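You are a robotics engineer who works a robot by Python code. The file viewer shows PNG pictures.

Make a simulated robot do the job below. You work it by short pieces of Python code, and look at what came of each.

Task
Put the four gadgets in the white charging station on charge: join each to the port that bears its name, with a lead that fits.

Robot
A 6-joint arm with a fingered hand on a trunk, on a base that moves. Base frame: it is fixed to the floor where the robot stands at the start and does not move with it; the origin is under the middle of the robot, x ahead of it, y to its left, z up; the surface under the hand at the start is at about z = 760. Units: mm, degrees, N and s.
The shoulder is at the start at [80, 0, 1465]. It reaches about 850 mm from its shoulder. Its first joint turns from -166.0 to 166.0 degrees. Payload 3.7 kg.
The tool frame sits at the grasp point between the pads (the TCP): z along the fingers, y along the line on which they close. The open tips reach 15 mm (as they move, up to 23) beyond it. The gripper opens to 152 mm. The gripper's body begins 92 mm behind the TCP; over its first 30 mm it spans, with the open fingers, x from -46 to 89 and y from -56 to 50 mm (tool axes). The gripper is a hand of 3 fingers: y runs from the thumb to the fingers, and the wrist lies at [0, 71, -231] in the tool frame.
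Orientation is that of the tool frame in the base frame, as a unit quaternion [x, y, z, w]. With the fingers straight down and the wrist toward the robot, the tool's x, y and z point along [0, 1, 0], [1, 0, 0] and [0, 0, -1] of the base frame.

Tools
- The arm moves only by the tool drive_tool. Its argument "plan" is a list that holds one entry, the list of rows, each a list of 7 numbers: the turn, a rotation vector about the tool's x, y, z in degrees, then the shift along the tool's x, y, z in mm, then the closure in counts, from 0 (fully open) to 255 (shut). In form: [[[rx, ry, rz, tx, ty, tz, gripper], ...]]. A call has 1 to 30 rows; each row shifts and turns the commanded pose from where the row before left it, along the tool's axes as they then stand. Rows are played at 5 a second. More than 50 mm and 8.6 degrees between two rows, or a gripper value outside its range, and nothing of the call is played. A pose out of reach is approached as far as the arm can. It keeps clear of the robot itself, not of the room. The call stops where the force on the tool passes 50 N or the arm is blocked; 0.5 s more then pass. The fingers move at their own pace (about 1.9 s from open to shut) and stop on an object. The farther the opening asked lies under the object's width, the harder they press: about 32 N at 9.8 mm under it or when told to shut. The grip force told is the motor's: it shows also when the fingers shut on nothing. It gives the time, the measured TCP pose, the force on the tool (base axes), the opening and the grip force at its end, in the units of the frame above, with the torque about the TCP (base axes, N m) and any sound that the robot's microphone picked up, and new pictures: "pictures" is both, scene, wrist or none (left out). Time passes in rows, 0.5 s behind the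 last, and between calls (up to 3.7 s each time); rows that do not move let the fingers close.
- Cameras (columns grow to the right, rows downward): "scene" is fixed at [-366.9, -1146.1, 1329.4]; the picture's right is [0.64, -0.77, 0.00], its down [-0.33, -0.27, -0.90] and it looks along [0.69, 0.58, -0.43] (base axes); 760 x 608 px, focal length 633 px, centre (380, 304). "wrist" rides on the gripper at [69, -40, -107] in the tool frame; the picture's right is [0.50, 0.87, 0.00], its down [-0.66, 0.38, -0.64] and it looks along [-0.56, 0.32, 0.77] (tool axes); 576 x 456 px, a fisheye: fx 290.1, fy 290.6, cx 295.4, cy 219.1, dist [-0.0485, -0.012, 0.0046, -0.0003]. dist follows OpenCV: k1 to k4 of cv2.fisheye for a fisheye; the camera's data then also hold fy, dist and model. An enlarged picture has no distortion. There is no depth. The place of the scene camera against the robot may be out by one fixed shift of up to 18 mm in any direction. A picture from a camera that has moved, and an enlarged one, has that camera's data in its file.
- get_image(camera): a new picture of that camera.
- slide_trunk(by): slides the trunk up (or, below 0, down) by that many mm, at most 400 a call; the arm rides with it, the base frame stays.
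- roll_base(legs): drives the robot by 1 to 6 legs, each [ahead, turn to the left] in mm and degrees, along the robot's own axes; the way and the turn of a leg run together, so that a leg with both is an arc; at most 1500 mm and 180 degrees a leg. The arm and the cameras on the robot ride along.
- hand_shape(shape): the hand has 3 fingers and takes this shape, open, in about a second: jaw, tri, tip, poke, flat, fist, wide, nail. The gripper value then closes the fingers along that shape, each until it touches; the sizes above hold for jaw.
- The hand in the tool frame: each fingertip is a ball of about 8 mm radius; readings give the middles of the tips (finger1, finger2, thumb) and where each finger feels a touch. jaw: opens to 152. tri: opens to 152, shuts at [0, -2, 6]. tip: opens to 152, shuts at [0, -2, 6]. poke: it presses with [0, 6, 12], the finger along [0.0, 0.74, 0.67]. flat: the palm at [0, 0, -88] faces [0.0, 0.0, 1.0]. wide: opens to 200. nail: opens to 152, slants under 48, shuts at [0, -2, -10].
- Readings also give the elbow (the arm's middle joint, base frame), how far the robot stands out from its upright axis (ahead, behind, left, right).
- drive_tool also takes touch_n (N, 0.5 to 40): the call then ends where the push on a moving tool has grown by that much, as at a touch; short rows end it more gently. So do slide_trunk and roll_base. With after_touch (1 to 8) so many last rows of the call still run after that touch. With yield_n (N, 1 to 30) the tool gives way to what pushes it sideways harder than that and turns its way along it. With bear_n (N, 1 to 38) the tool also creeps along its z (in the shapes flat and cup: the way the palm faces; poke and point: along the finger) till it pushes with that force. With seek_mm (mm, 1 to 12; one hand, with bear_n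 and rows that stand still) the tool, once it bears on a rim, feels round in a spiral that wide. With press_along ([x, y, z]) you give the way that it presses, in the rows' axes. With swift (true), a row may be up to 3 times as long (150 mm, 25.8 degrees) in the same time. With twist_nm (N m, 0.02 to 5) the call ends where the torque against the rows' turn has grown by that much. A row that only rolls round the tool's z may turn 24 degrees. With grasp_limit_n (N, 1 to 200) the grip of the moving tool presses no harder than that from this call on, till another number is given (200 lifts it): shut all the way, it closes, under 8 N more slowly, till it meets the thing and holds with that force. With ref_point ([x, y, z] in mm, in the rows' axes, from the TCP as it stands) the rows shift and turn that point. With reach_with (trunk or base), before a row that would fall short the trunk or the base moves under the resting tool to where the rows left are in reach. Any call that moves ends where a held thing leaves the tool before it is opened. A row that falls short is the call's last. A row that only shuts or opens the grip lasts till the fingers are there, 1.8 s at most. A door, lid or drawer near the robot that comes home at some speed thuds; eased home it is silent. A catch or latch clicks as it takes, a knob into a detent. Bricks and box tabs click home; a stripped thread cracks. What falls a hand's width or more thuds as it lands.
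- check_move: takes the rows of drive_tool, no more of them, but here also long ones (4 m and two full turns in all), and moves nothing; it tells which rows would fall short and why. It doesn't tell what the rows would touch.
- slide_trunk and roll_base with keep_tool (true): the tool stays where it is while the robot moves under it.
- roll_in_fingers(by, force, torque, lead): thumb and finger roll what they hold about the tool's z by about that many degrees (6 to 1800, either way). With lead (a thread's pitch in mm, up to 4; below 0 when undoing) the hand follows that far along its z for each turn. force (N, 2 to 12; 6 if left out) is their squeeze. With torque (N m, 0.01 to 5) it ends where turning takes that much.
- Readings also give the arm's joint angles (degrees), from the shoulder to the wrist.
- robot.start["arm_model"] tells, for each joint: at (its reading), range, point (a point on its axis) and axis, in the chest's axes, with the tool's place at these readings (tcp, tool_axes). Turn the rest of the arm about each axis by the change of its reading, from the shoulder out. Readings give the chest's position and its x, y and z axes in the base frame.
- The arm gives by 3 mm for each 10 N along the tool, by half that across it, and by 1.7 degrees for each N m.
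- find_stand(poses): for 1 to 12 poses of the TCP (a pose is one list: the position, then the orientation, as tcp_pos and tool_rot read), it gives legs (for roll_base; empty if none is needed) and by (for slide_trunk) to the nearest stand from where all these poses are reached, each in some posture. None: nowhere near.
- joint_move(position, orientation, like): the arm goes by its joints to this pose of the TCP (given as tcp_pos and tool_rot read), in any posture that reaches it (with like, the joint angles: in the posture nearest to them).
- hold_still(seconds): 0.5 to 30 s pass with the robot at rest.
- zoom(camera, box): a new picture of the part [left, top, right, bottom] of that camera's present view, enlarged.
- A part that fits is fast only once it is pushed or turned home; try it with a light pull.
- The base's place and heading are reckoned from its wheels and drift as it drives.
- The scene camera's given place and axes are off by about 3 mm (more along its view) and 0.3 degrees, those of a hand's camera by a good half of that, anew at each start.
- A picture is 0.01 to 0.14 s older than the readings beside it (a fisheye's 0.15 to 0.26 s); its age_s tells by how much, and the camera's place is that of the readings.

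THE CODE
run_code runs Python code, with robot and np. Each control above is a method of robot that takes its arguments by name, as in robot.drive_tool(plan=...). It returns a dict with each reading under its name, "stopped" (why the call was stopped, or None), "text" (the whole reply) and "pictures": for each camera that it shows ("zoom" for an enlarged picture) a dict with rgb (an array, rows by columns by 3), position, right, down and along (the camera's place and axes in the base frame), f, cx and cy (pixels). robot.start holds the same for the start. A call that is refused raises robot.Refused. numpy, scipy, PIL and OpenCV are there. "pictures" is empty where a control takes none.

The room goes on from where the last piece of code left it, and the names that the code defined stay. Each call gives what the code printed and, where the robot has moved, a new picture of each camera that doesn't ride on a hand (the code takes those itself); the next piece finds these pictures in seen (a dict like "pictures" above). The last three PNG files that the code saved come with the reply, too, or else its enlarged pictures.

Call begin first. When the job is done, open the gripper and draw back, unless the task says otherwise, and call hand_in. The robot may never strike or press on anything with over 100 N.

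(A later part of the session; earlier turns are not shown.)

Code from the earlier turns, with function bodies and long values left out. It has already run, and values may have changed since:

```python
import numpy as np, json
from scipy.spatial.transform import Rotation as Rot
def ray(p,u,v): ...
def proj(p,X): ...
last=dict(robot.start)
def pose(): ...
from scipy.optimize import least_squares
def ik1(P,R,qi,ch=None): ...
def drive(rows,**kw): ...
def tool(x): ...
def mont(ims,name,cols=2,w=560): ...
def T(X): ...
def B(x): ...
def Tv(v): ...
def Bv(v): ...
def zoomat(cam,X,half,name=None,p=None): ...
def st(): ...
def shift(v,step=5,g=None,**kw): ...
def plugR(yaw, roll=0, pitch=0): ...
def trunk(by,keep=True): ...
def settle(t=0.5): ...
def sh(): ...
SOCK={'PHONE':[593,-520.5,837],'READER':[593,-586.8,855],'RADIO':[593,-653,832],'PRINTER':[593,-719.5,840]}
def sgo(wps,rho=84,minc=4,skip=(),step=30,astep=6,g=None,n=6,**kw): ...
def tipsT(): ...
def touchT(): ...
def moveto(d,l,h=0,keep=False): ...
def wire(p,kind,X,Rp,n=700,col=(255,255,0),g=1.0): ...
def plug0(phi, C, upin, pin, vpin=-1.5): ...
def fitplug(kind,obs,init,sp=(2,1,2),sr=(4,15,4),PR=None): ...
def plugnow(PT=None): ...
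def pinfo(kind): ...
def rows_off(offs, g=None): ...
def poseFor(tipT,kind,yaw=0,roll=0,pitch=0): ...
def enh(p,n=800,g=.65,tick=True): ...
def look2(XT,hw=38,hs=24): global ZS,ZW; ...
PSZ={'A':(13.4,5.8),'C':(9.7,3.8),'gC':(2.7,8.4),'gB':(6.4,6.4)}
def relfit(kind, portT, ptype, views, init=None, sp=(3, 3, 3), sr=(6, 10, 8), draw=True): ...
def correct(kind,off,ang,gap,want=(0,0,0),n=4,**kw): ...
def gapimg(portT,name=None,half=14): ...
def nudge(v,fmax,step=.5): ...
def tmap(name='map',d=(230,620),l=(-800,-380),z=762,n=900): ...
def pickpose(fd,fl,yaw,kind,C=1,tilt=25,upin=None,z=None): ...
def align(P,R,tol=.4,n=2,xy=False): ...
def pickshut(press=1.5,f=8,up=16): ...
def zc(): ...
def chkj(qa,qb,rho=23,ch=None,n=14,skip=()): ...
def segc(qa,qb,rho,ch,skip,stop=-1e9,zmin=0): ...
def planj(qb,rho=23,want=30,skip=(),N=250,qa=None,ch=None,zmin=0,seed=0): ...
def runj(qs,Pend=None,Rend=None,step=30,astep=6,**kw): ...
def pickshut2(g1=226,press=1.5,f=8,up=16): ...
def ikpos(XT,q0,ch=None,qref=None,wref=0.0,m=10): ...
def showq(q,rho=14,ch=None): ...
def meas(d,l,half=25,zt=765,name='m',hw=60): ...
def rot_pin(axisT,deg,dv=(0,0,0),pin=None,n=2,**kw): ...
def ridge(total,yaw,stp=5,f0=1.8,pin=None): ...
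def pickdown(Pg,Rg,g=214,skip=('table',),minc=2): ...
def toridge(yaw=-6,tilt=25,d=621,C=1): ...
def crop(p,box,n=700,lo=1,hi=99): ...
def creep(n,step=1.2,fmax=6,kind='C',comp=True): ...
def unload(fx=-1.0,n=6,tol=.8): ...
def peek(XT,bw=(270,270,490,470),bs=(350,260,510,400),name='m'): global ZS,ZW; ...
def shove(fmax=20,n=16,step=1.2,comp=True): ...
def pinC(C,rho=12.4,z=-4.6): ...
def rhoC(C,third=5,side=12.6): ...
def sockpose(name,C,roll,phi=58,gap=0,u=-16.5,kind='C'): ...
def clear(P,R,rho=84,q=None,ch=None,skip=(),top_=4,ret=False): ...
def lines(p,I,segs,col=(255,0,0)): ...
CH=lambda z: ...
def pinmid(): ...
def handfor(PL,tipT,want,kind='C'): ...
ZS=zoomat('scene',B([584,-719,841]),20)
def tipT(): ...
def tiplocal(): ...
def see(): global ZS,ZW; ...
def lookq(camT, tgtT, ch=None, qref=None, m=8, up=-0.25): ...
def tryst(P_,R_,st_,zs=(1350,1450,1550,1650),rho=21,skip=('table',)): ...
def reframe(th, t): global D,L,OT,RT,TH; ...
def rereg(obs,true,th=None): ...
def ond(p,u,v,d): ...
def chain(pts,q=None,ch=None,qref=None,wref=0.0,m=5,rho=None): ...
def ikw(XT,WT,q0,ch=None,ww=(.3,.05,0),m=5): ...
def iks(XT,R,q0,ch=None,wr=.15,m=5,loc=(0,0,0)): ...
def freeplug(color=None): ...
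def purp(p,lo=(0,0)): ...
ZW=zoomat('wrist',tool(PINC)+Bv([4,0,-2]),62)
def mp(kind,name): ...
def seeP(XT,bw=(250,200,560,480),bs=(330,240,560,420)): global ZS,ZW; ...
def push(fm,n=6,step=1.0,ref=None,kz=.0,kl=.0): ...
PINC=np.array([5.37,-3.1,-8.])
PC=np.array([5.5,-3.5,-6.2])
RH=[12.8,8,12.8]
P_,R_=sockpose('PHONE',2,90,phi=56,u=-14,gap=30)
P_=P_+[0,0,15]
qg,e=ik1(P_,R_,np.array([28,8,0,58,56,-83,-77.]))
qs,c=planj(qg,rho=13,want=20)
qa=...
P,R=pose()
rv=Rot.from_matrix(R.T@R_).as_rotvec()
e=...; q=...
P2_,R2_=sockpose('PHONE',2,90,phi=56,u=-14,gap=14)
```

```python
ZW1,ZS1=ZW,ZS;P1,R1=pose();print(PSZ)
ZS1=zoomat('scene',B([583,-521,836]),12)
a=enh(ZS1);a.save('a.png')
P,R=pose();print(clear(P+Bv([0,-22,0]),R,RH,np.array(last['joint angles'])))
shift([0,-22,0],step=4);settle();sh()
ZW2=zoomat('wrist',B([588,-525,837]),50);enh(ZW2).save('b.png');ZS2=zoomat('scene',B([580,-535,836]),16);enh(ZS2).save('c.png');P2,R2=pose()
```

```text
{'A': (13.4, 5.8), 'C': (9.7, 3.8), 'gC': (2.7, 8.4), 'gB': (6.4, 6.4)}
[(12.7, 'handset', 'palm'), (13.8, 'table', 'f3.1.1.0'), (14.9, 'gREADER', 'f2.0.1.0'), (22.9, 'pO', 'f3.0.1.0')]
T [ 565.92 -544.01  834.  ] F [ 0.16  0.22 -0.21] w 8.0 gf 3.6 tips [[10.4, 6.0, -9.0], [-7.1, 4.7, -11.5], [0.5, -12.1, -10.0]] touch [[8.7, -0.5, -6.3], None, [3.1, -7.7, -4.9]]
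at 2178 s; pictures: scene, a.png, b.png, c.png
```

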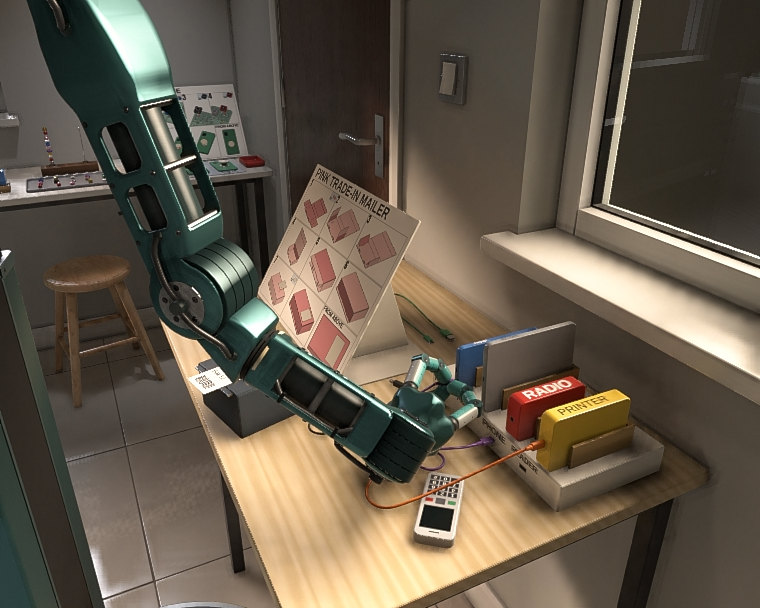

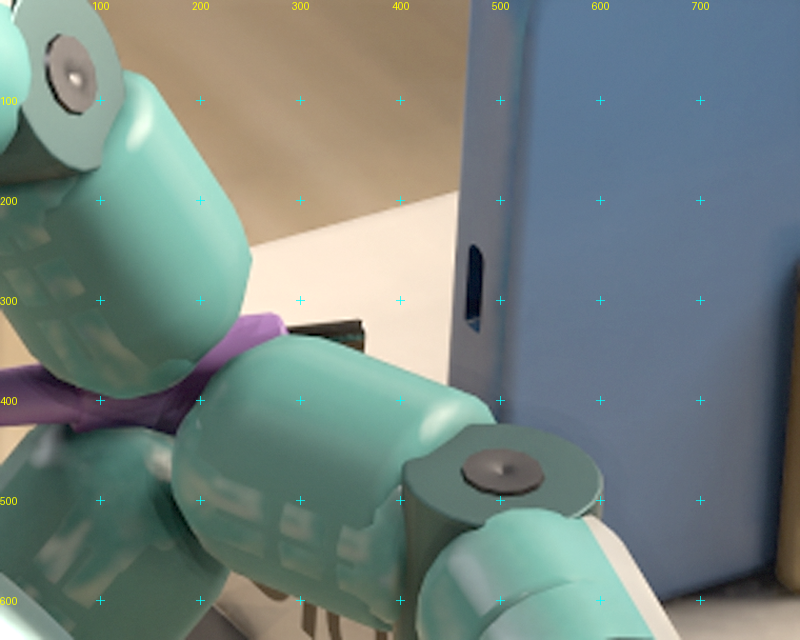

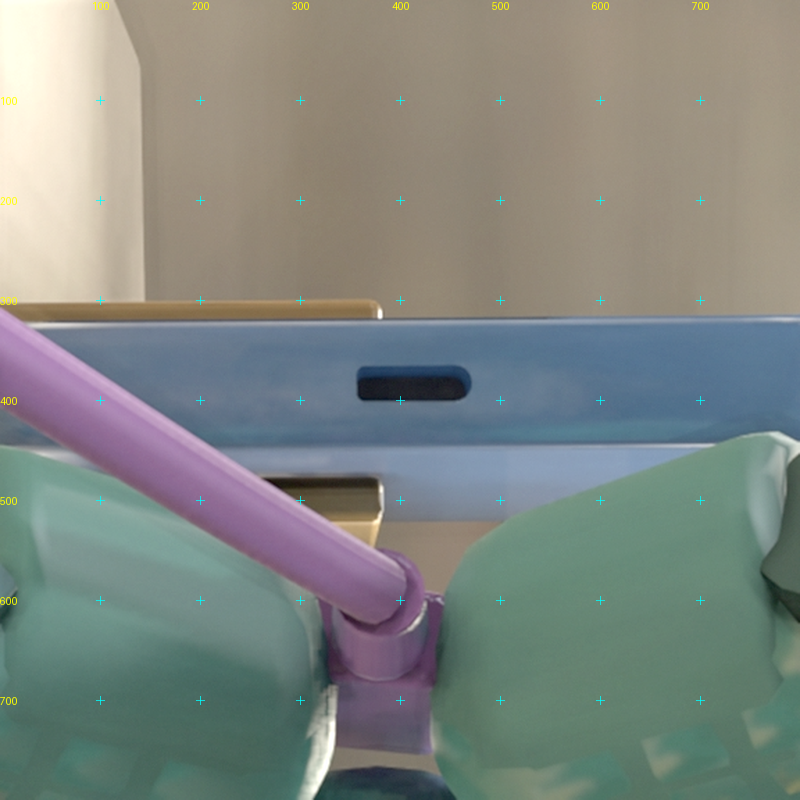

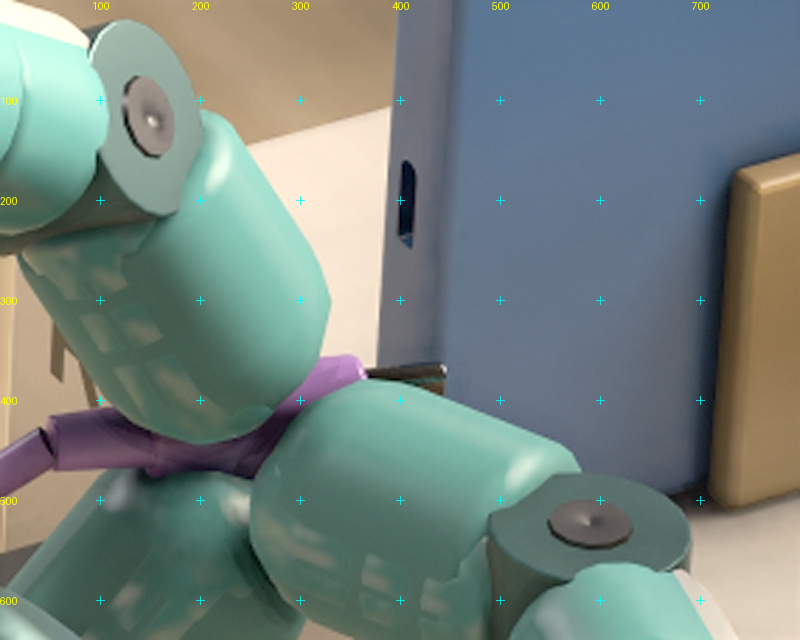

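```python
def ond(p,u,v,d):
    k=p['rgb'].shape[1]/800;o,dr=ray(p,u*k,v*k);t=(d-T(o)[0])/(dr@D);return T(o+dr*t)
for uv in ((472,383),(357,383),(414,365),(414,401),(414,320),(414,445)): print(uv,ond(ZW2,*uv,590.5))
for uv in ((408,159),(407,249),(399,203),(416,203)): print(uv,ond(ZS2,*uv,590.5))
print(T(ZW2['position']),ZW2['f'],ZW2['rgb'].shape,ZS2['f'])
k=ZW2['rgb'].shape[1]/800
X,Rp=plugnow();print([(n,(proj(ZW2,X+Rp@mp('C',n))/k).round()) for n in ('br_tl','br_tr','bf_tl','bf_tr','relief','relief0','tip')])
```

```text
(472, 383) [ 590.5  -522.    842.58]
(357, 383) [ 590.5  -521.94  834.02]
(414, 365) [ 590.5  -520.65  838.27]
(414, 401) [ 590.5  -523.28  838.26]
(414, 320) [ 590.5  -517.37  838.29]
(414, 445) [ 590.5  -526.51  838.24]
(408, 159) [ 590.5  -520.5   841.35]
(407, 249) [ 590.5  -521.17  832.46]
(399, 203) [ 590.5  -519.54  836.32]
(416, 203) [ 590.5  -522.11  837.7 ]
[ 426.49 -537.44  833.69] 1560.7 (576, 576, 3) 10133.6
[('br_tl', array([449., 718.])), ('br_tr', array([271., 719.])), ('bf_tl', array([437., 753.])), ('bf_tr', array([282., 754.])), ('relief', array([360., 649.])), ('relief0', array([360., 672.])), ('tip', array([359., 725.]))]
at 2178 s; pictures: none, as the robot has not moved
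```

```python
PLG=plug0(41,2,-14,PINC,-.5)
vw=(ZW2,{'tc':(472,383),'bc':(357,383),'cl':(414,365),'cr':(414,401)},{'relief':(380,592),'relief0':(380,636),'br_tc':(381,682),'bf_tc':(383,750)})
vs=(ZS2,{'tc':(408,159),'bc':(407,249)},{'tip_cl':(445,370),'L_cl':(370,374),'bf_cl':(358,364),'relief':(48,441)})
PLG,off,ang=relfit('C',SOCK['PHONE'],'gC',[vw,vs]);print(PLG[0],np.degrees(np.arcsin(PLG[1][2,0])))
```

```text
tip-port [-13.62 -25.66  -2.94] yaw,pitch,roll [-17.75   0.24  89.68] maxres 3.0 camoff [array([ 0.05,  1.18, -1.28]), array([ 0.36,  0.44, -0.43])]
[-2.4   1.42  3.53] 38.677365240742446
at 2178 s; pictures: m.png
```

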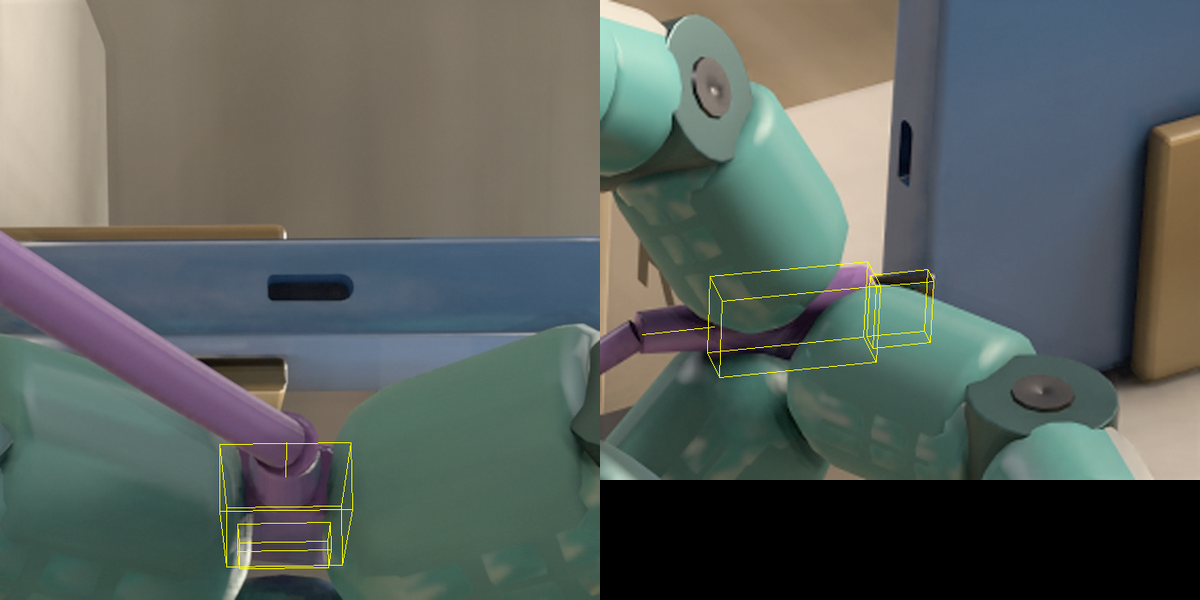

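```python
q=np.array(last['joint angles'])
for yw in (-8,-10,-12,-14):
    for gp in (3,-1):
        P_,R_=handfor(PLG,np.array(SOCK['PHONE'])+[-gp,0,0],(yw,0,90));q,e=ik1(P_,R_,q);print(yw,gp,clear(P_,R_,rhoC(2,8.5,12),q)[:3])
correct('C',off,ang,6,want=(-11,0,90));settle();pinfo('C');sh()
ZW=zoomat('wrist',B([588,-521,837]),45);ZS=zoomat('scene',B([585,-521,837]),16)
mont([crop(ZS,(220,180,540,440)),crop(ZW,(230,200,570,540))],'a',w=700)
```

```text
-8 3 [(1.2, 'gREADER', 'f2.1.0.7'), (10.6, 'gPHONE', 'f2.0.0.0'), (16.3, 'table', 'f3.1.1.0')]
-8 -1 [(-2.7, 'gREADER', 'f2.1.0.7'), (7.0, 'gPHONE', 'f2.0.0.0'), (16.3, 'table', 'f3.1.1.0')]
-10 3 [(3.4, 'gREADER', 'f2.1.0.7'), (10.8, 'gPHONE', 'f2.0.0.0'), (16.3, 'table', 'f3.1.1.0')]
-10 -1 [(-0.6, 'gREADER', 'f2.1.0.7'), (7.2, 'gPHONE', 'f2.0.0.0'), (16.3, 'table', 'f3.1.1.0')]
-12 3 [(5.5, 'gREADER', 'f2.1.0.7'), (10.9, 'gPHONE', 'f2.0.0.0'), (16.3, 'table', 'f3.1.1.0')]
-12 -1 [(1.5, 'gREADER', 'f2.1.0.7'), (7.3, 'gPHONE', 'f2.0.0.0'), (16.3, 'table', 'f3.1.1.0')]
-14 3 [(7.6, 'gREADER', 'f2.1.0.7'), (11.1, 'gPHONE', 'f2.0.0.0'), (16.3, 'table', 'f3.1.1.0')]
-14 -1 [(3.6, 'gREADER', 'f2.1.0.7'), (7.5, 'gPHONE', 'f2.0.0.0'), (16.3, 'table', 'f3.1.1.0')]
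tip [ 585.48 -520.07  837.59] yaw,pitch,roll [-10.83  -0.15  89.83]
T [ 574.3  -518.95  837.6 ] F [ 0.17 -0.05 -0.05] w 8.0 gf 3.5 tips [[10.4, 6.0, -9.0], [-7.1, 4.7, -11.5], [0.5, -12.1, -10.0]] touch [[9.0, 0.2, -7.7], None, [3.4, -7.8, -5.1]]
at 2181 s; pictures: scene, a.png
```

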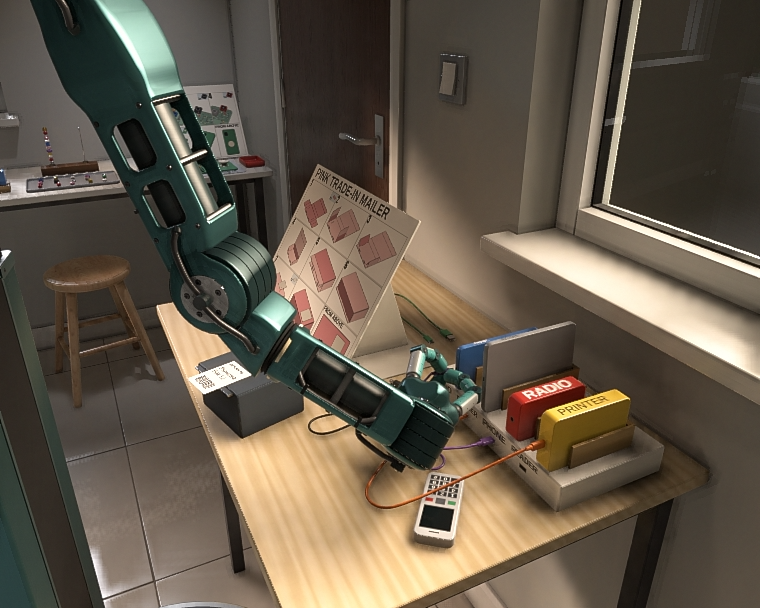

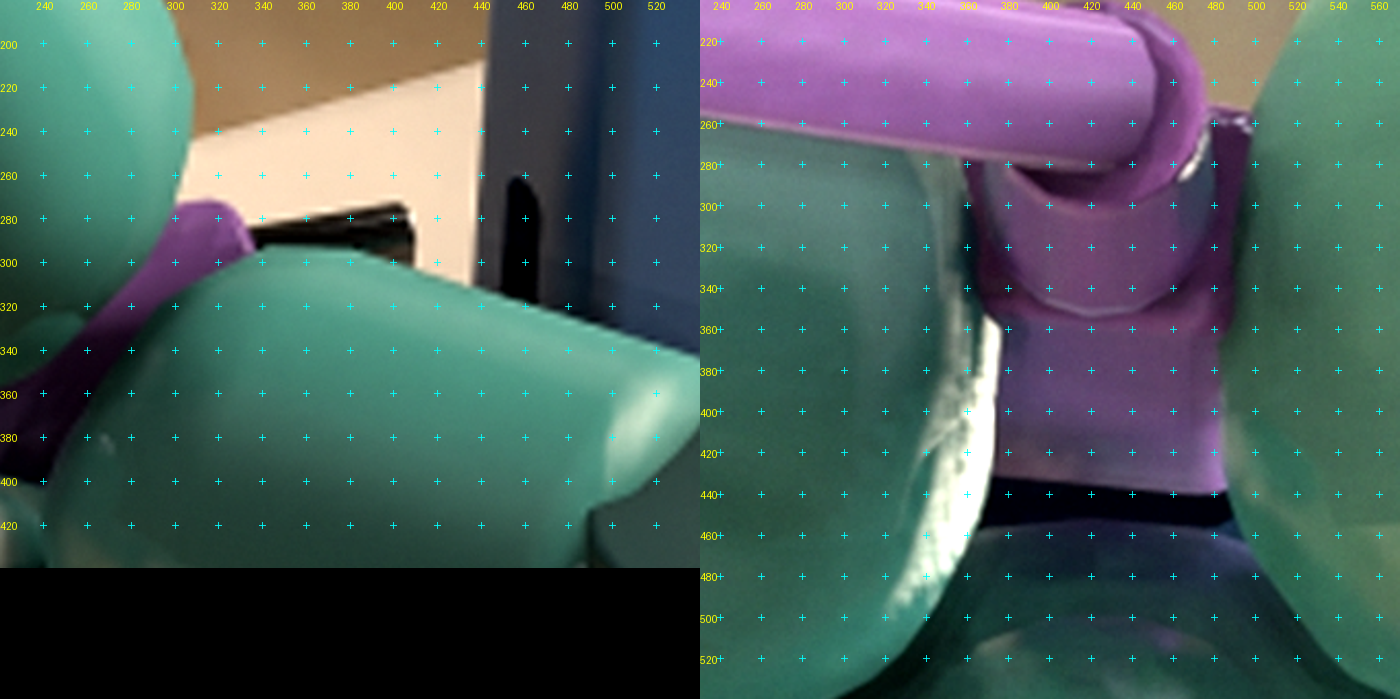

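```python
X,Rp=plugnow();P,R=pose();tipL=R.T@(X+Rp@mp('C','tip')-P)
rot_pin([1,0,0],-3,[1.5,-.5,-.4],pin=tipL);settle();pinfo('C')
creep(7,step=1.0,fmax=2.2)
def seeG(XT,bs=(220,180,540,440),bw=(230,200,570,540)):
    global ZW,ZS
    ZW=zoomat('wrist',B(XT),45);ZS=zoomat('scene',B(np.array(XT)-[3,0,0]),16)
    mont([crop(ZS,bs),crop(ZW,bw)],'a',w=700)
seeG([588,-521,837])
```

```text
tip [ 584.54 -520.46  835.68] yaw,pitch,roll [-10.8    0.61  87.02]
[ 586.52 -521.4   837.48] F [-0.2   0.1  -0.01] w 8.0 gf 3.6 [[8.7, -0.5, -7.3], None, [4.0, -8.0, -6.1]] None
[ 588.27 -519.71  837.98] F [-0.11 -0.28  0.01] w 8.0 gf 3.7 [[9.1, 0.1, -6.6], None, [3.9, -7.8, -6.1]] None
[ 589.63 -521.33  837.28] F [-0.58  0.55 -0.39] w 8.0 gf 3.1 [[9.3, 0.6, -7.2], None, [4.2, -7.8, -5.8]] None
[ 589.78 -520.14  836.28] F [-0.99  0.23 -0.22] w 7.0 gf 5.5 [[9.5, 0.7, -5.8], [-49.2, 28.5, -32.7], [4.2, -8.0, -4.1]] None
STOP: stopped in row 3: the force on the tool changed by as much as was asked; the commanded pose now lies on the row's line, as far along as the tool got []
[ 590.19 -520.21  836.48] F [-0.45  0.85  0.61] w 6.8 gf 4.9 [[9.1, 0.5, -6.8], [-51.7, 30.0, -35.1], [3.8, -8.2, -5.0]] None
STOP: stopped in row 3: the force on the tool changed by as much as was asked; the commanded pose now lies on the row's line, as far along as the tool got []
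[ 590.08 -519.7   836.18] F [-0.67  0.6   0.  ] w 7.0 gf 5.6 [[8.5, -0.1, -6.7], [-52.4, 29.6, -34.7], [4.1, -8.3, -5.0]] None
[ 590.82 -519.96  837.67] F [-1.71  1.22 -1.02] w 7.0 gf 5.8 [[8.0, 1.1, -4.1], [-51.7, 29.9, -34.0], [4.0, -8.5, -4.5]] None
at 2194 s; pictures: scene, a.png
```

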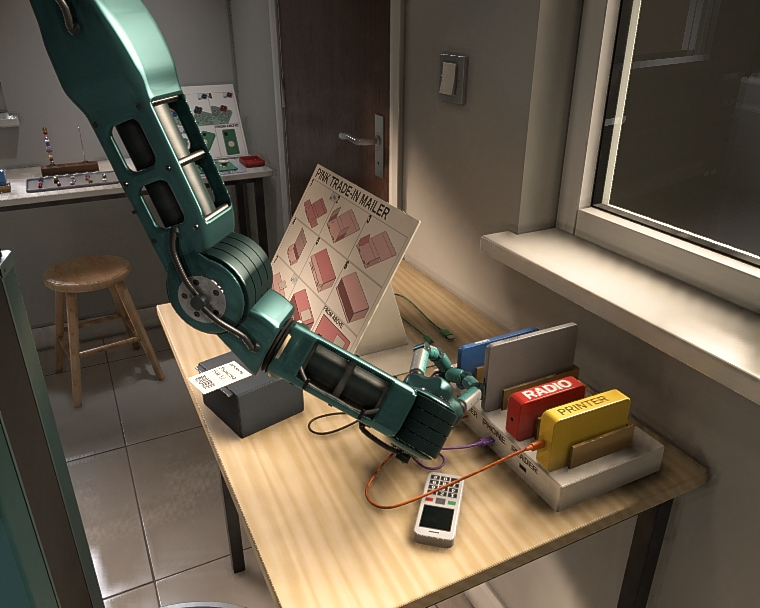

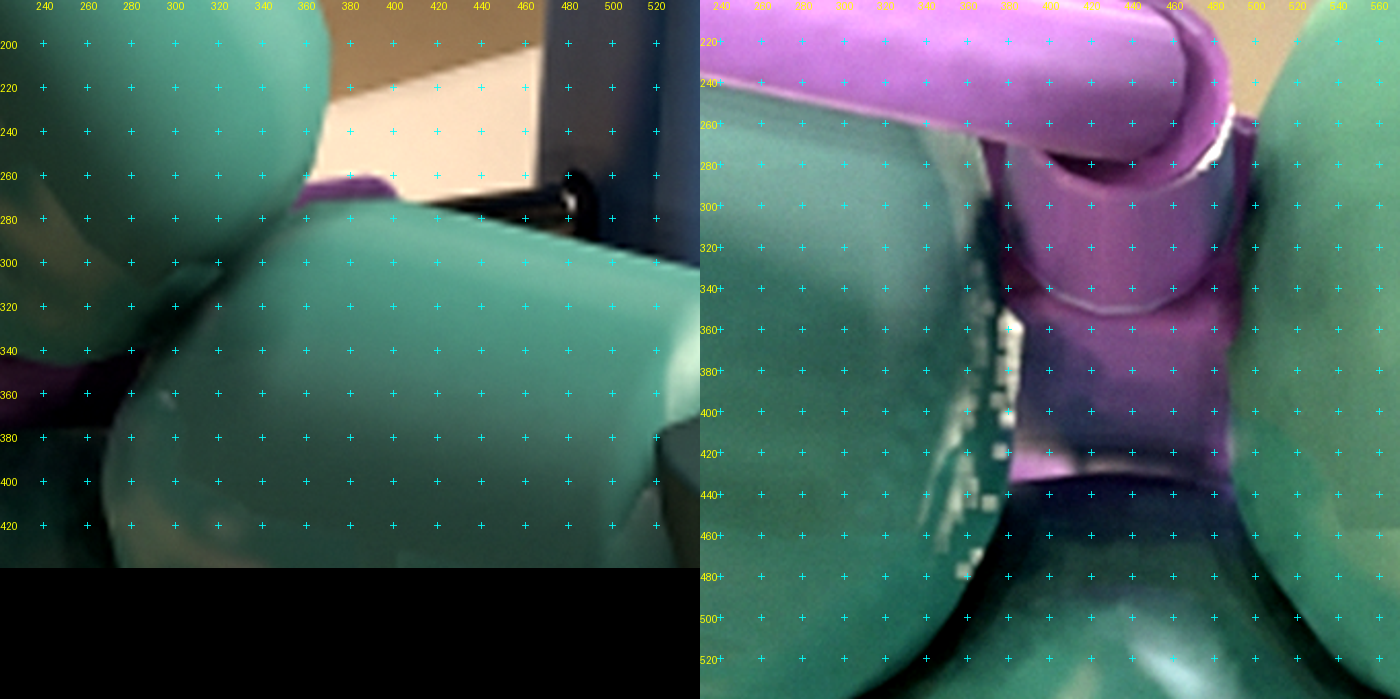

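```python
print('pinch',T(tool(PC)),T(tool(PINC)),touchT())
for i in range(3):
    F=Tv(last['mean force'])
    rot_pin([0,0,1],-2.5,[np.clip((2.5+F[0])*.35,-.4,.7),-.9,0],pin=PC);settle()
    print(T(tool(PC)),'F',Tv(last['mean force']),last['grip_width'],last['grip_force'],last['touch'])
seeG([590,-521,837])
```

```text
pinch [ 570.71 -517.84  837.31] [ 569.54 -519.22  837.65] [array([ 572.42, -516.37,  842.48]), array([ 592.26, -586.29,  840.41]), array([ 571.22, -516.04,  832.15])]
[ 572.44 -518.52  837.3 ] F [-1.76  1.85 -0.18] 7.0 8.1 [[8.7, 0.2, -4.7], None, [4.7, -7.6, -3.8]]
[ 571.85 -519.7   837.31] F [-1.74  2.21  0.18] 6.8 8.1 [[7.5, 0.5, -5.0], None, [4.1, -7.4, -4.8]]
[ 571.83 -519.89  837.39] F [-1.63  3.01 -0.18] 6.7 8.0 [[9.7, 1.2, -6.2], None, [3.8, -7.9, -4.8]]
at 2199 s; pictures: scene, a.png
```

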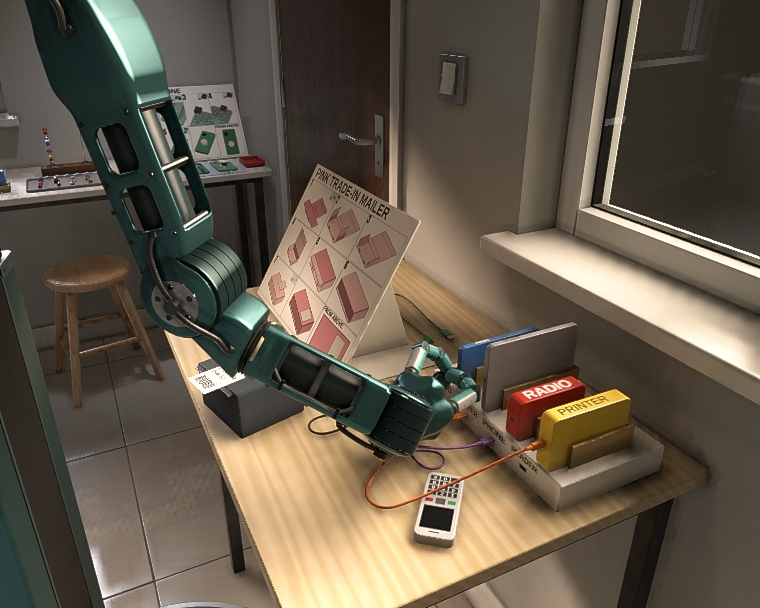

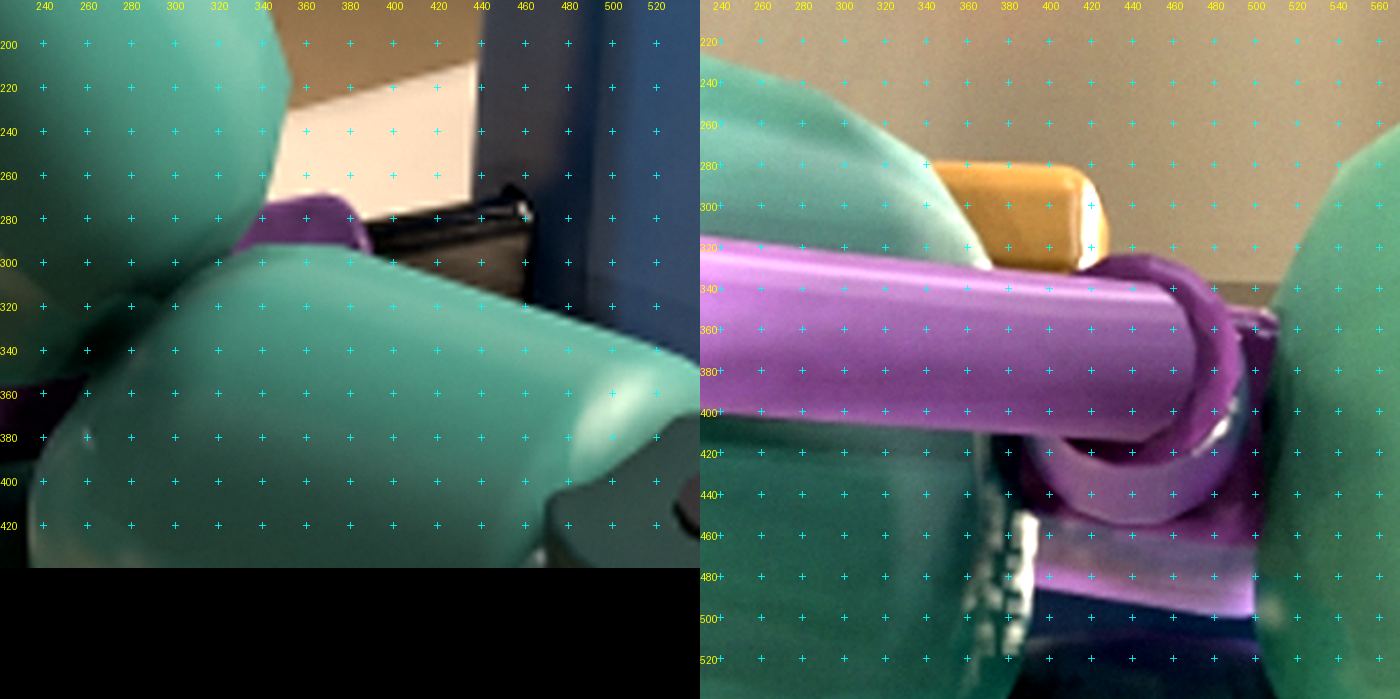

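```python
for i in range(2):
    F=Tv(last['mean force'])
    rot_pin([1,0,0],-2.3,[.7,.2,.15],pin=PC);settle()
    print(T(tool(PC)),'F',Tv(last['mean force']),last['grip_width'],last['grip_force'],last['touch'])
push(4,n=3,step=.8)
seeG([590,-521,837],bw=(230,260,570,600))
```

```text
[ 571.07 -518.92  838.56] F [-2.1   2.49 -1.24] 6.7 8.0 [[9.1, -0.1, -5.2], None, [3.8, -8.3, -3.9]]
[ 572.4  -519.53  837.86] F [-2.78  1.73  0.12] 6.8 8.4 [[9.0, -0.9, -4.7], None, [3.8, -7.9, -4.8]]
[ 572.78 -519.41  837.77] F [-4.77  2.65 -0.29] w 6.9 gf 8.0 [[8.8, 0.1, -4.8], None, [4.3, -7.8, -5.3]] None
at 2203 s; pictures: scene, a.png
```

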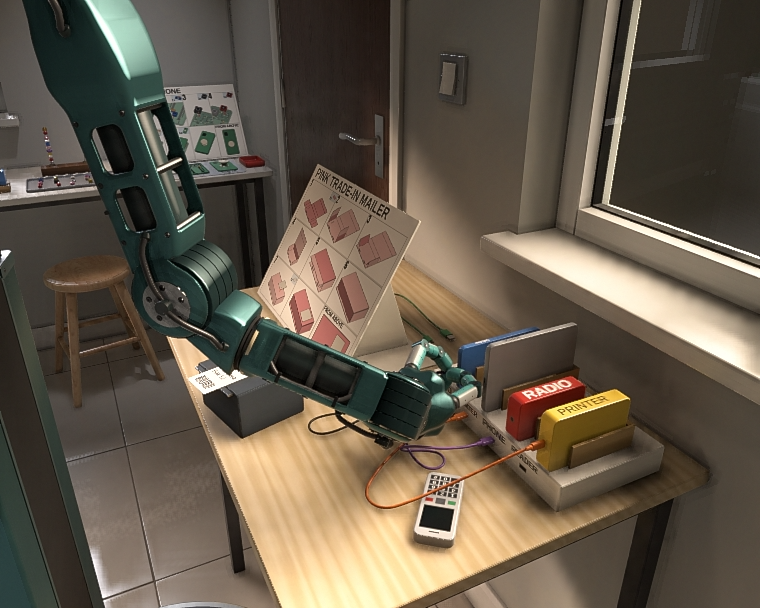

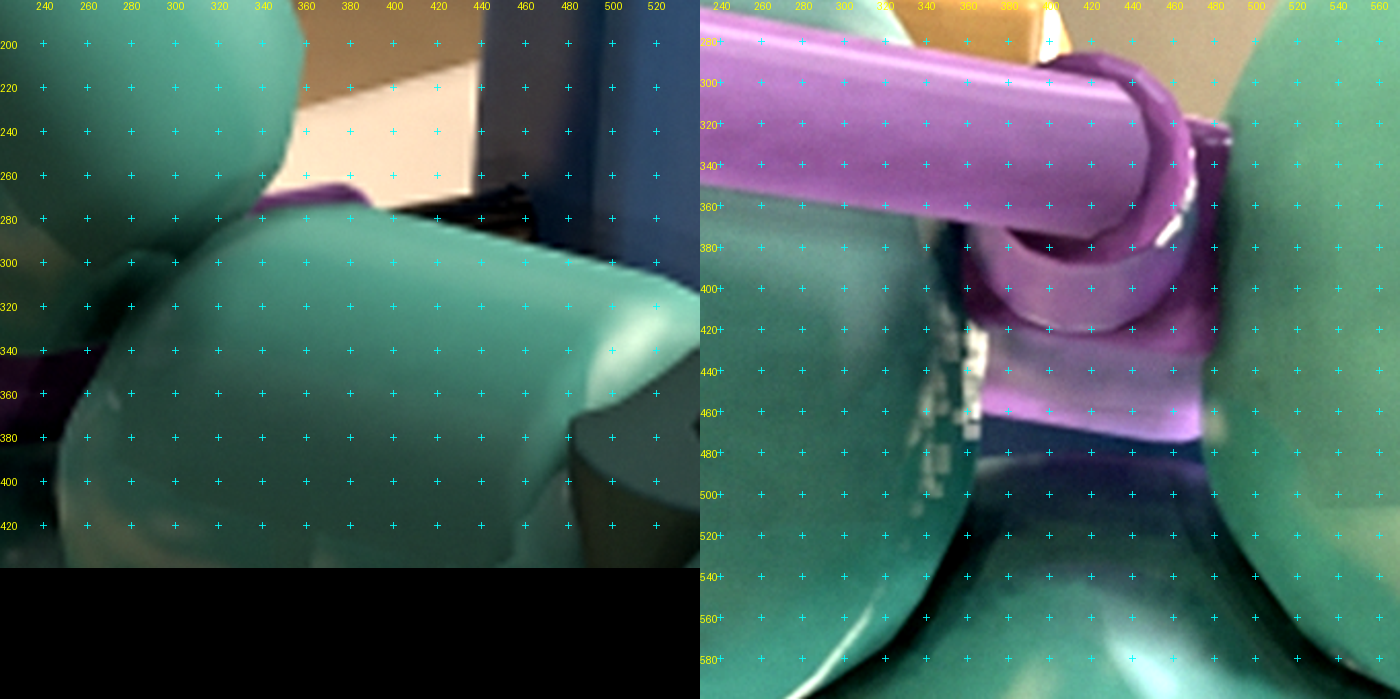

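```python
def axisfit(p,pts,tipT,init=(0,0,90)):
    # plug's angles with its tip fixed; the camera's sideways offset is free
    k=p['rgb'].shape[1]/800
    def f(x):
        Rp=plugR(x[0],init[2],x[1]);X=B(tipT)+Bv([0,x[2],x[3]])-Rp@mp('C','tip')
        return np.r_[np.concatenate([proj(p,X+Rp@mp('C',n))/k-uv for n,uv in pts.items()]),x[2:]*.3]
    s=least_squares(f,[init[0],init[1],0,0]);print('yaw,pitch',s.x[:2],'off',s.x[2:],'res',s.fun[:-2].round(1));return s.x
axisfit(ZW,{'relief':(412,337),'br_tc':(415,428),'bf_tc':(420,467)},[593,-520.8,837])
axisfit(ZW,{'br_tc':(415,428),'bf_tc':(420,467)},[593,-520.8,837])
st();print(touchT(),tipsT(),clear(*pose(),rhoC(2,8.5,12)))
```

```text
yaw,pitch [-10.86   2.67] off [-1.94  2.18] res [ 1.9  3.1 -3.  -4.8  1.1  1.7]
yaw,pitch [-9.9  1.9] off [-1.73  2.02] res [ 0.  0. -0. -0.]
T [ 581.55 -521.38  838.2 ] zdir [ 0.83  0.55 -0.08] ydir [ 0.28 -0.31  0.91] F [-4.52  1.99  0.1 ] w 6.9 gf 8.0 q [26.2, 4.9, 0.0, 64.6, 51.5, -78.2, -74.2]
[array([ 573.41, -517.19,  842.29]), None, array([ 572.88, -518.52,  833.3 ])] [[ 570.83 -520.06  848.62]
 [ 572.43 -533.53  840.23]
 [ 569.53 -522.71  828.18]] [(6.3, 'gREADER', 'f2.1.0.7'), (8.2, 'gPHONE', 'f2.0.0.0'), (18.8, 'table', 'f3.1.1.0'), (21.8, 'station', 'f3.0.0.7')]
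at 2203 s; pictures: none, as the robot has not moved
```

```python
shift([-.5,0,0],step=.5,grasp_limit_n=5);settle();sh()
for i in range(5):
    F=Tv(last['mean force'])
    shift([np.clip((3.2+F[0])*.35,-.4,.8),-.9,np.clip(F[2]*.3,-.3,.3)],step=.5);settle();F=Tv(last['mean force'])
    print(T(tool(PC)),'F',F,last['grip_width'],last['grip_force'],last['touch'])
    if F[1]>5 or T(tool(PC))[1]<-522.6: break
seeG([590,-521,837],bw=(230,260,570,600))
```

```text
T [ 581.98 -522.53  838.3 ] F [-3.24  2.25 -0.11] w 7.2 gf 5.8 tips [[11.0, 7.1, -9.8], [-6.7, 4.5, -13.1], [0.5, -12.1, -10.0]] touch [[9.9, 1.8, -5.5], None, [4.7, -8.5, -4.5]]
[ 573.28 -520.61  837.96] F [-2.99  1.96  0.37] 7.5 4.8 [[9.2, 0.9, -4.9], None, [4.8, -7.7, -4.5]]
[ 572.53 -520.76  837.76] F [-3.04  2.24 -0.32] 7.5 5.1 [[9.2, 1.1, -5.3], None, [5.4, -8.3, -4.8]]
[ 572.09 -522.76  837.56] F [-2.87  2.2  -0.06] 7.5 4.6 [[8.6, 0.7, -4.9], None, [5.4, -7.6, -5.6]]
at 2208 s; pictures: scene, a.png
```

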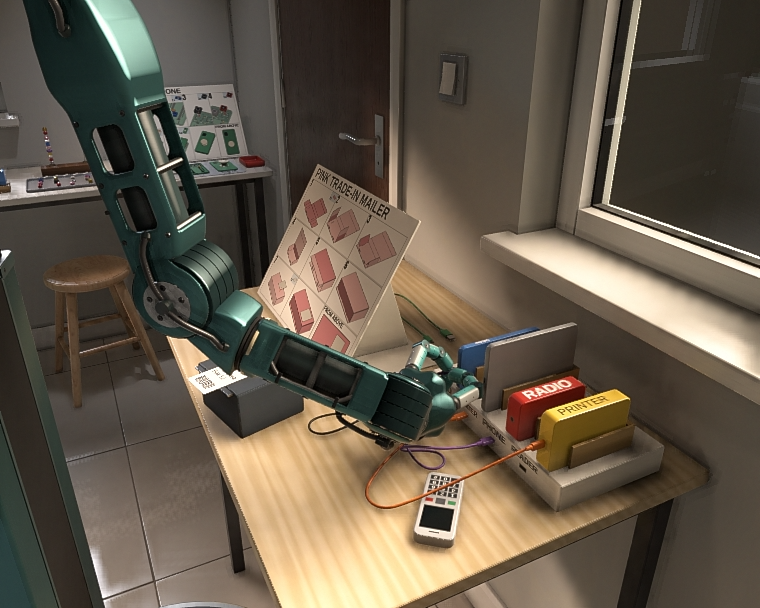

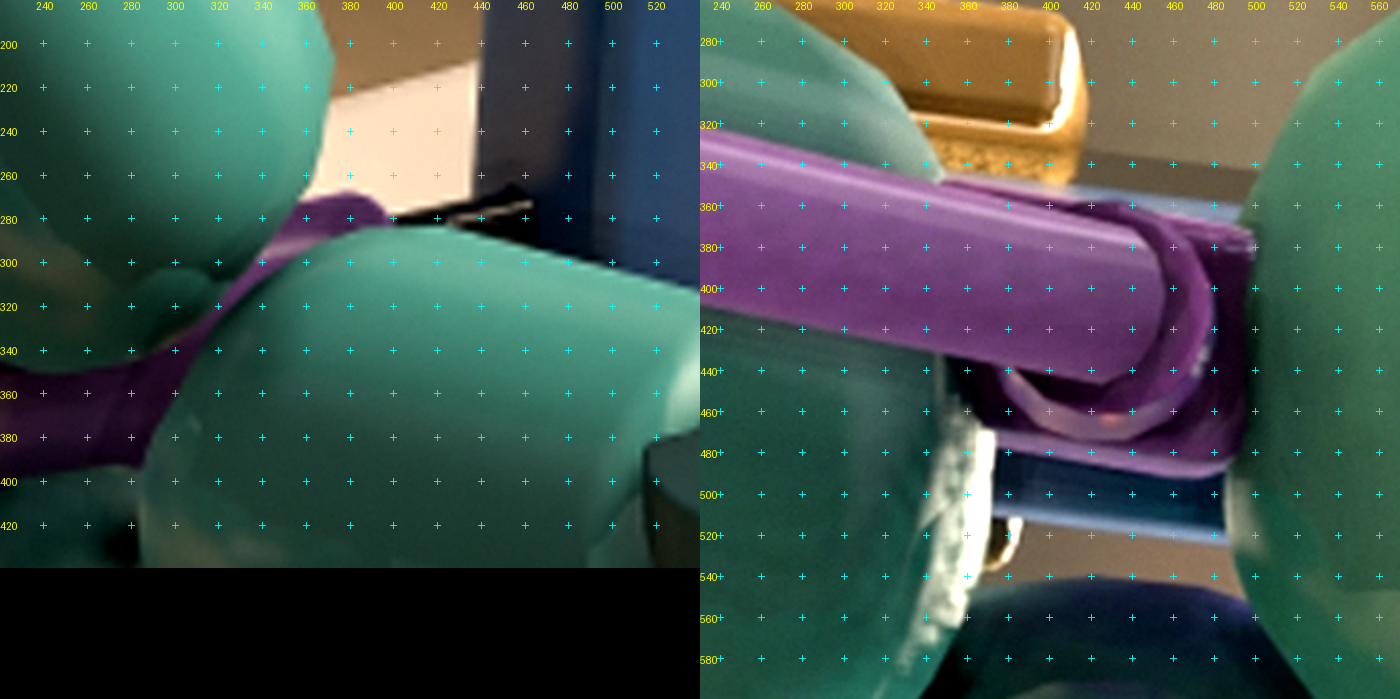

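```python
axisfit(ZW,{'br_tc':(425,477),'bf_tc':(425,485)},[593,-520.8,837])
shift([.6,-.8,0],step=.5,grasp_limit_n=10);settle();print(T(tool(PC)));sh()
push(7,n=4,step=.8,kz=.2)
seeG([590,-521,837],bw=(230,260,570,600))
```

```text
yaw,pitch [-4.75  0.56] off [-2.13  1.87] res [ 0.  0. -0. -0.]
[ 573.91 -523.81  838.46]
T [ 582.67 -525.83  838.9 ] F [-4.    2.26 -0.29] w 6.7 gf 10.0 tips [[11.0, 7.1, -9.8], [-4.3, 2.1, -14.2], [0.5, -12.1, -10.0]] touch [[9.8, 0.9, -5.0], None, [4.4, -7.8, -6.2]]
[ 574.24 -523.97  838.57] F [-5.18  2.43  0.34] w 6.8 gf 9.7 [[9.1, 1.2, -5.3], None, [4.5, -8.0, -6.1]] None
[ 574.3  -524.05  838.57] F [-5.58  2.74  0.03] w 6.8 gf 8.8 [[9.1, 1.0, -4.8], None, [3.9, -8.7, -5.6]] None
[ 574.28 -524.53  838.77] F [-5.82  1.86  0.08] w 6.9 gf 10.2 [[9.3, 2.0, -6.3], None, [3.0, -8.5, -6.2]] None
[ 574.44 -524.06  838.77] F [-6.35  1.44  0.21] w 6.9 gf 10.3 [[8.3, 0.8, -5.1], None, [3.9, -7.9, -6.4]] None
at 2215 s; pictures: scene, a.png
```

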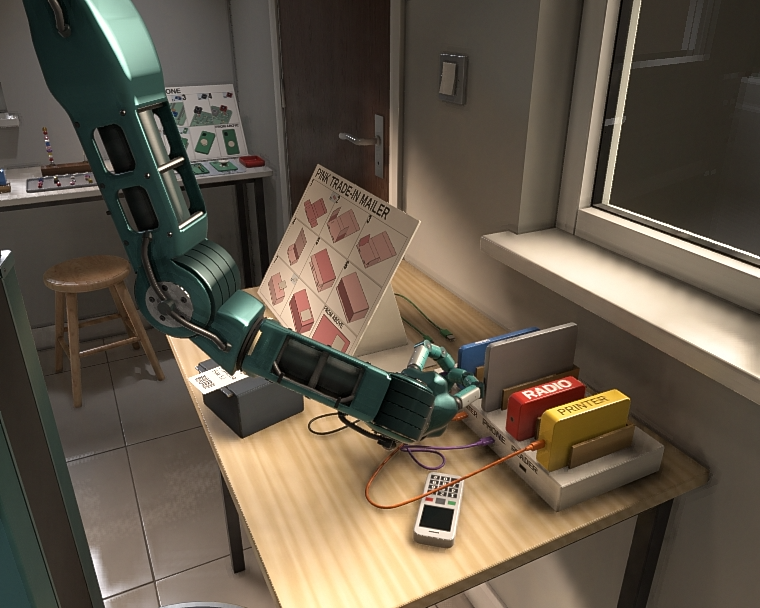

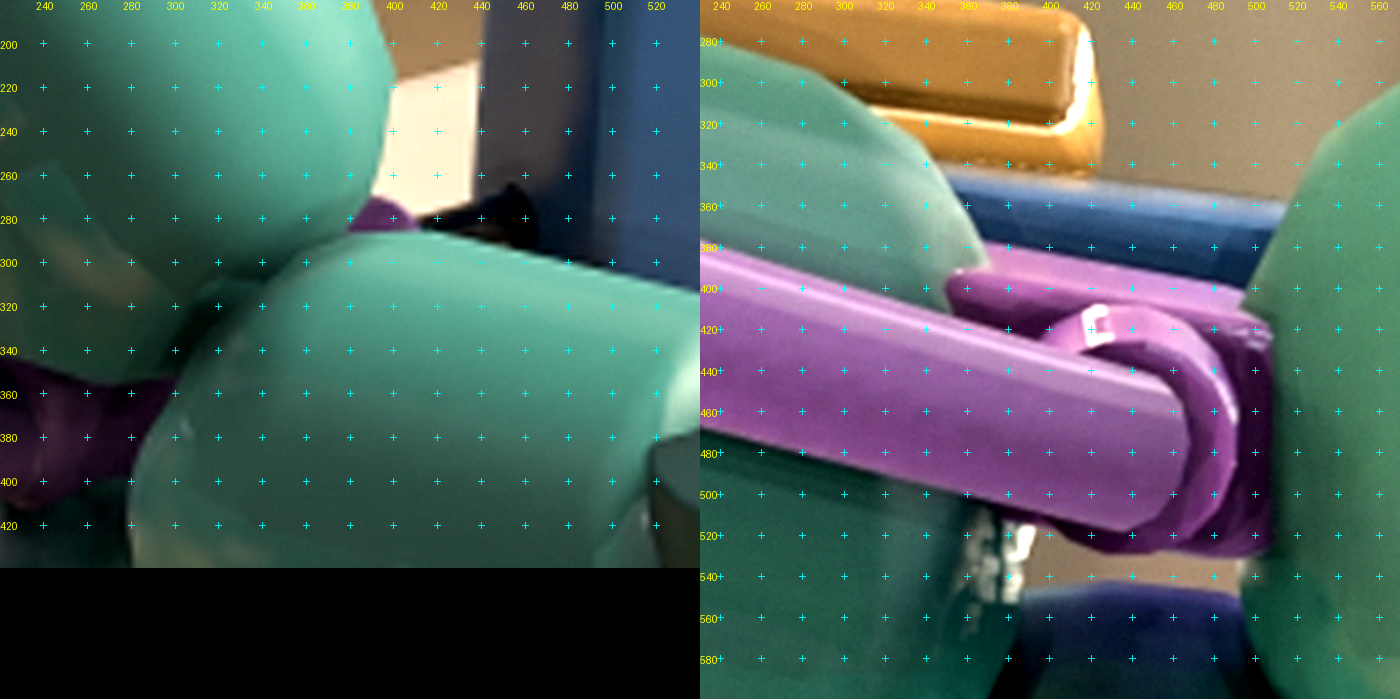

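```python
axisfit(ZW,{'br_bc':(435,402),'bf_bc':(437,387)},[595,-520.8,837])
for i in range(2):
    rot_pin([0,0,1],-2,[0,.25,0],pin=PC);settle();print(T(tool(PC)),Tv(last['mean force']))
print(clear(*pose(),rhoC(2,6,12)))
drive([[0,0,0,0,0,0,255]]*3,grasp_limit_n=25);settle();print(T(tool(PC)));sh()
h=push(12,n=6,step=.9,kz=.2,ref=None)
seeG([590,-521,837],bw=(230,260,570,600))
```

```text
yaw,pitch [1.75 0.17] off [-1.03  1.76] res [ 0.  0. -0. -0.]
[ 574.35 -523.43  837.57] [-6.39  1.41  0.45]
[ 574.34 -523.27  837.58] [-5.27  2.43  0.62]
[(9.2, 'gREADER', 'f2.1.0.3'), (9.9, 'gPHONE', 'f2.0.0.0'), (18.7, 'table', 'f3.1.1.0'), (20.5, 'station', 'f3.0.0.7')]
[ 574.4  -522.98  837.66]
T [ 583.  -525.6  838.1] F [-4.93  2.58  0.84] w 5.4 gf 25.2 tips [[11.5, 5.8, -9.7], [-1.5, 0.9, -15.3], [0.5, -12.1, -10.0]] touch [[7.2, 1.0, -4.7], None, [3.0, -7.5, -6.5]]
[ 574.54 -523.01  837.56] F [-6.59  3.3   0.94] w 5.4 gf 25.4 [[8.3, 0.7, -5.7], None, [2.9, -7.6, -6.4]] None
[ 574.61 -522.61  837.57] F [-8.95  2.79  1.01] w 5.4 gf 25.0 [[8.5, 0.6, -5.5], None, [2.9, -7.0, -7.3]] None
[ 574.92 -520.95  836.79] F [-10.41   3.22   1.7 ] w 5.4 gf 25.0 [[8.0, 1.2, -5.0], None, [3.0, -6.8, -8.2]] None
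[ 575.28 -520.95  836.69] F [-11.52   3.45   2.27] w 5.5 gf 24.6 [[8.2, 1.2, -5.5], None, [2.4, -7.5, -7.0]] None
[ 575.44 -520.84  836.91] F [-11.88   3.43   0.16] w 5.7 gf 24.9 [[7.2, 0.9, -4.7], None, [3.1, -7.1, -6.8]] None
[ 577.06 -520.22  838.62] F [-13.7    3.44   0.63] w 5.8 gf 25.3 [[7.8, 0.5, -6.0], None, [2.9, -7.4, -6.8]] None
at 2228 s; pictures: scene, a.png
```

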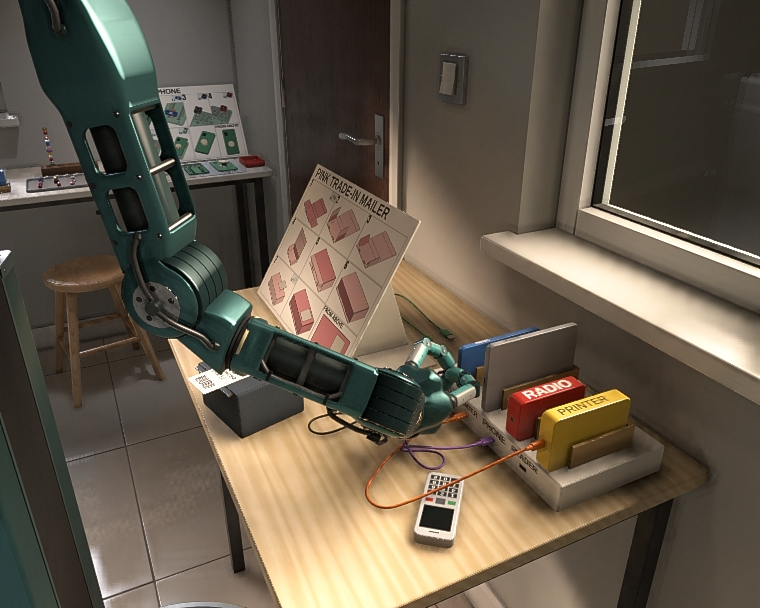

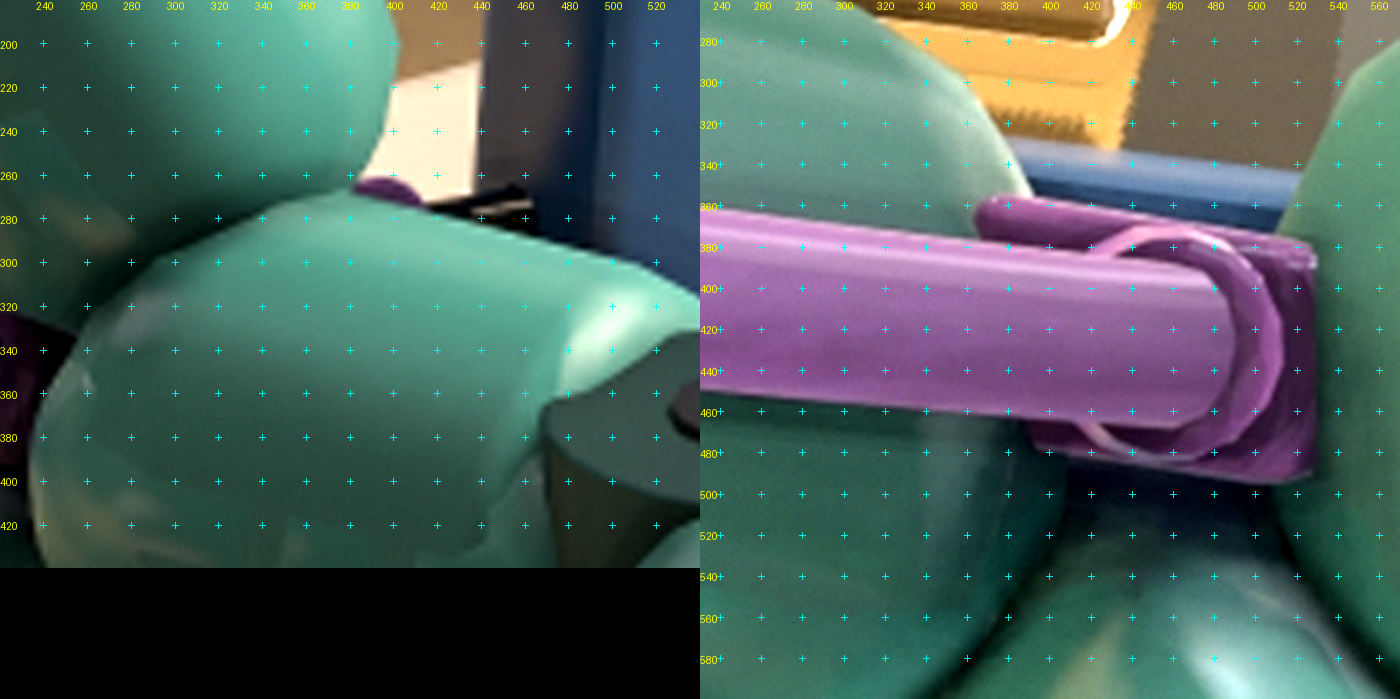

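```python
shift([.3,-1.6,-.4],step=.6);settle();print(T(tool(PC)),Tv(last['mean force']))
h=push(20,n=7,step=.9,ref=(-522.6,837.6))
seeG([590,-521,837],bw=(230,260,570,600))
```

```text
[ 577.02 -520.85  838.28] [-12.85   5.01   2.22]
[ 577.58 -521.69  837.69] F [-14.59   6.15   2.7 ] w 5.8 gf 25.1 [[7.8, 1.0, -4.4], None, [2.6, -7.1, -6.8]] None
[ 577.88 -521.98  837.6 ] F [-15.32   6.98   2.92] w 5.8 gf 24.7 [[7.8, 1.1, -5.0], None, [2.5, -7.8, -7.0]] None
[ 577.94 -522.06  837.6 ] F [-15.76   6.65   2.22] w 5.8 gf 25.1 [[7.9, 1.0, -5.0], None, [3.6, -6.8, -6.2]] None
[ 578.22 -521.72  837.6 ] F [-16.43   5.56   2.84] w 5.8 gf 25.0 [[8.0, 0.7, -4.6], None, [2.9, -6.5, -7.1]] None
[ 578.16 -521.67  836.8 ] F [-17.32   5.35   2.73] w 6.0 gf 24.9 [[7.9, 1.0, -5.3], None, [3.2, -7.0, -7.1]] None
[ 578.37 -521.65  837.02] F [-17.96   5.49   1.55] w 6.0 gf 24.8 [[8.3, 0.9, -4.5], None, [2.6, -8.3, -7.3]] None
heard snap
[ 582.65 -522.23  837.12] F [-14.66   6.4    1.23] w 6.0 gf 24.9 [[8.5, 0.8, -5.2], None, [3.3, -8.1, -6.4]] snap
at 2237 s; pictures: scene, a.png
```

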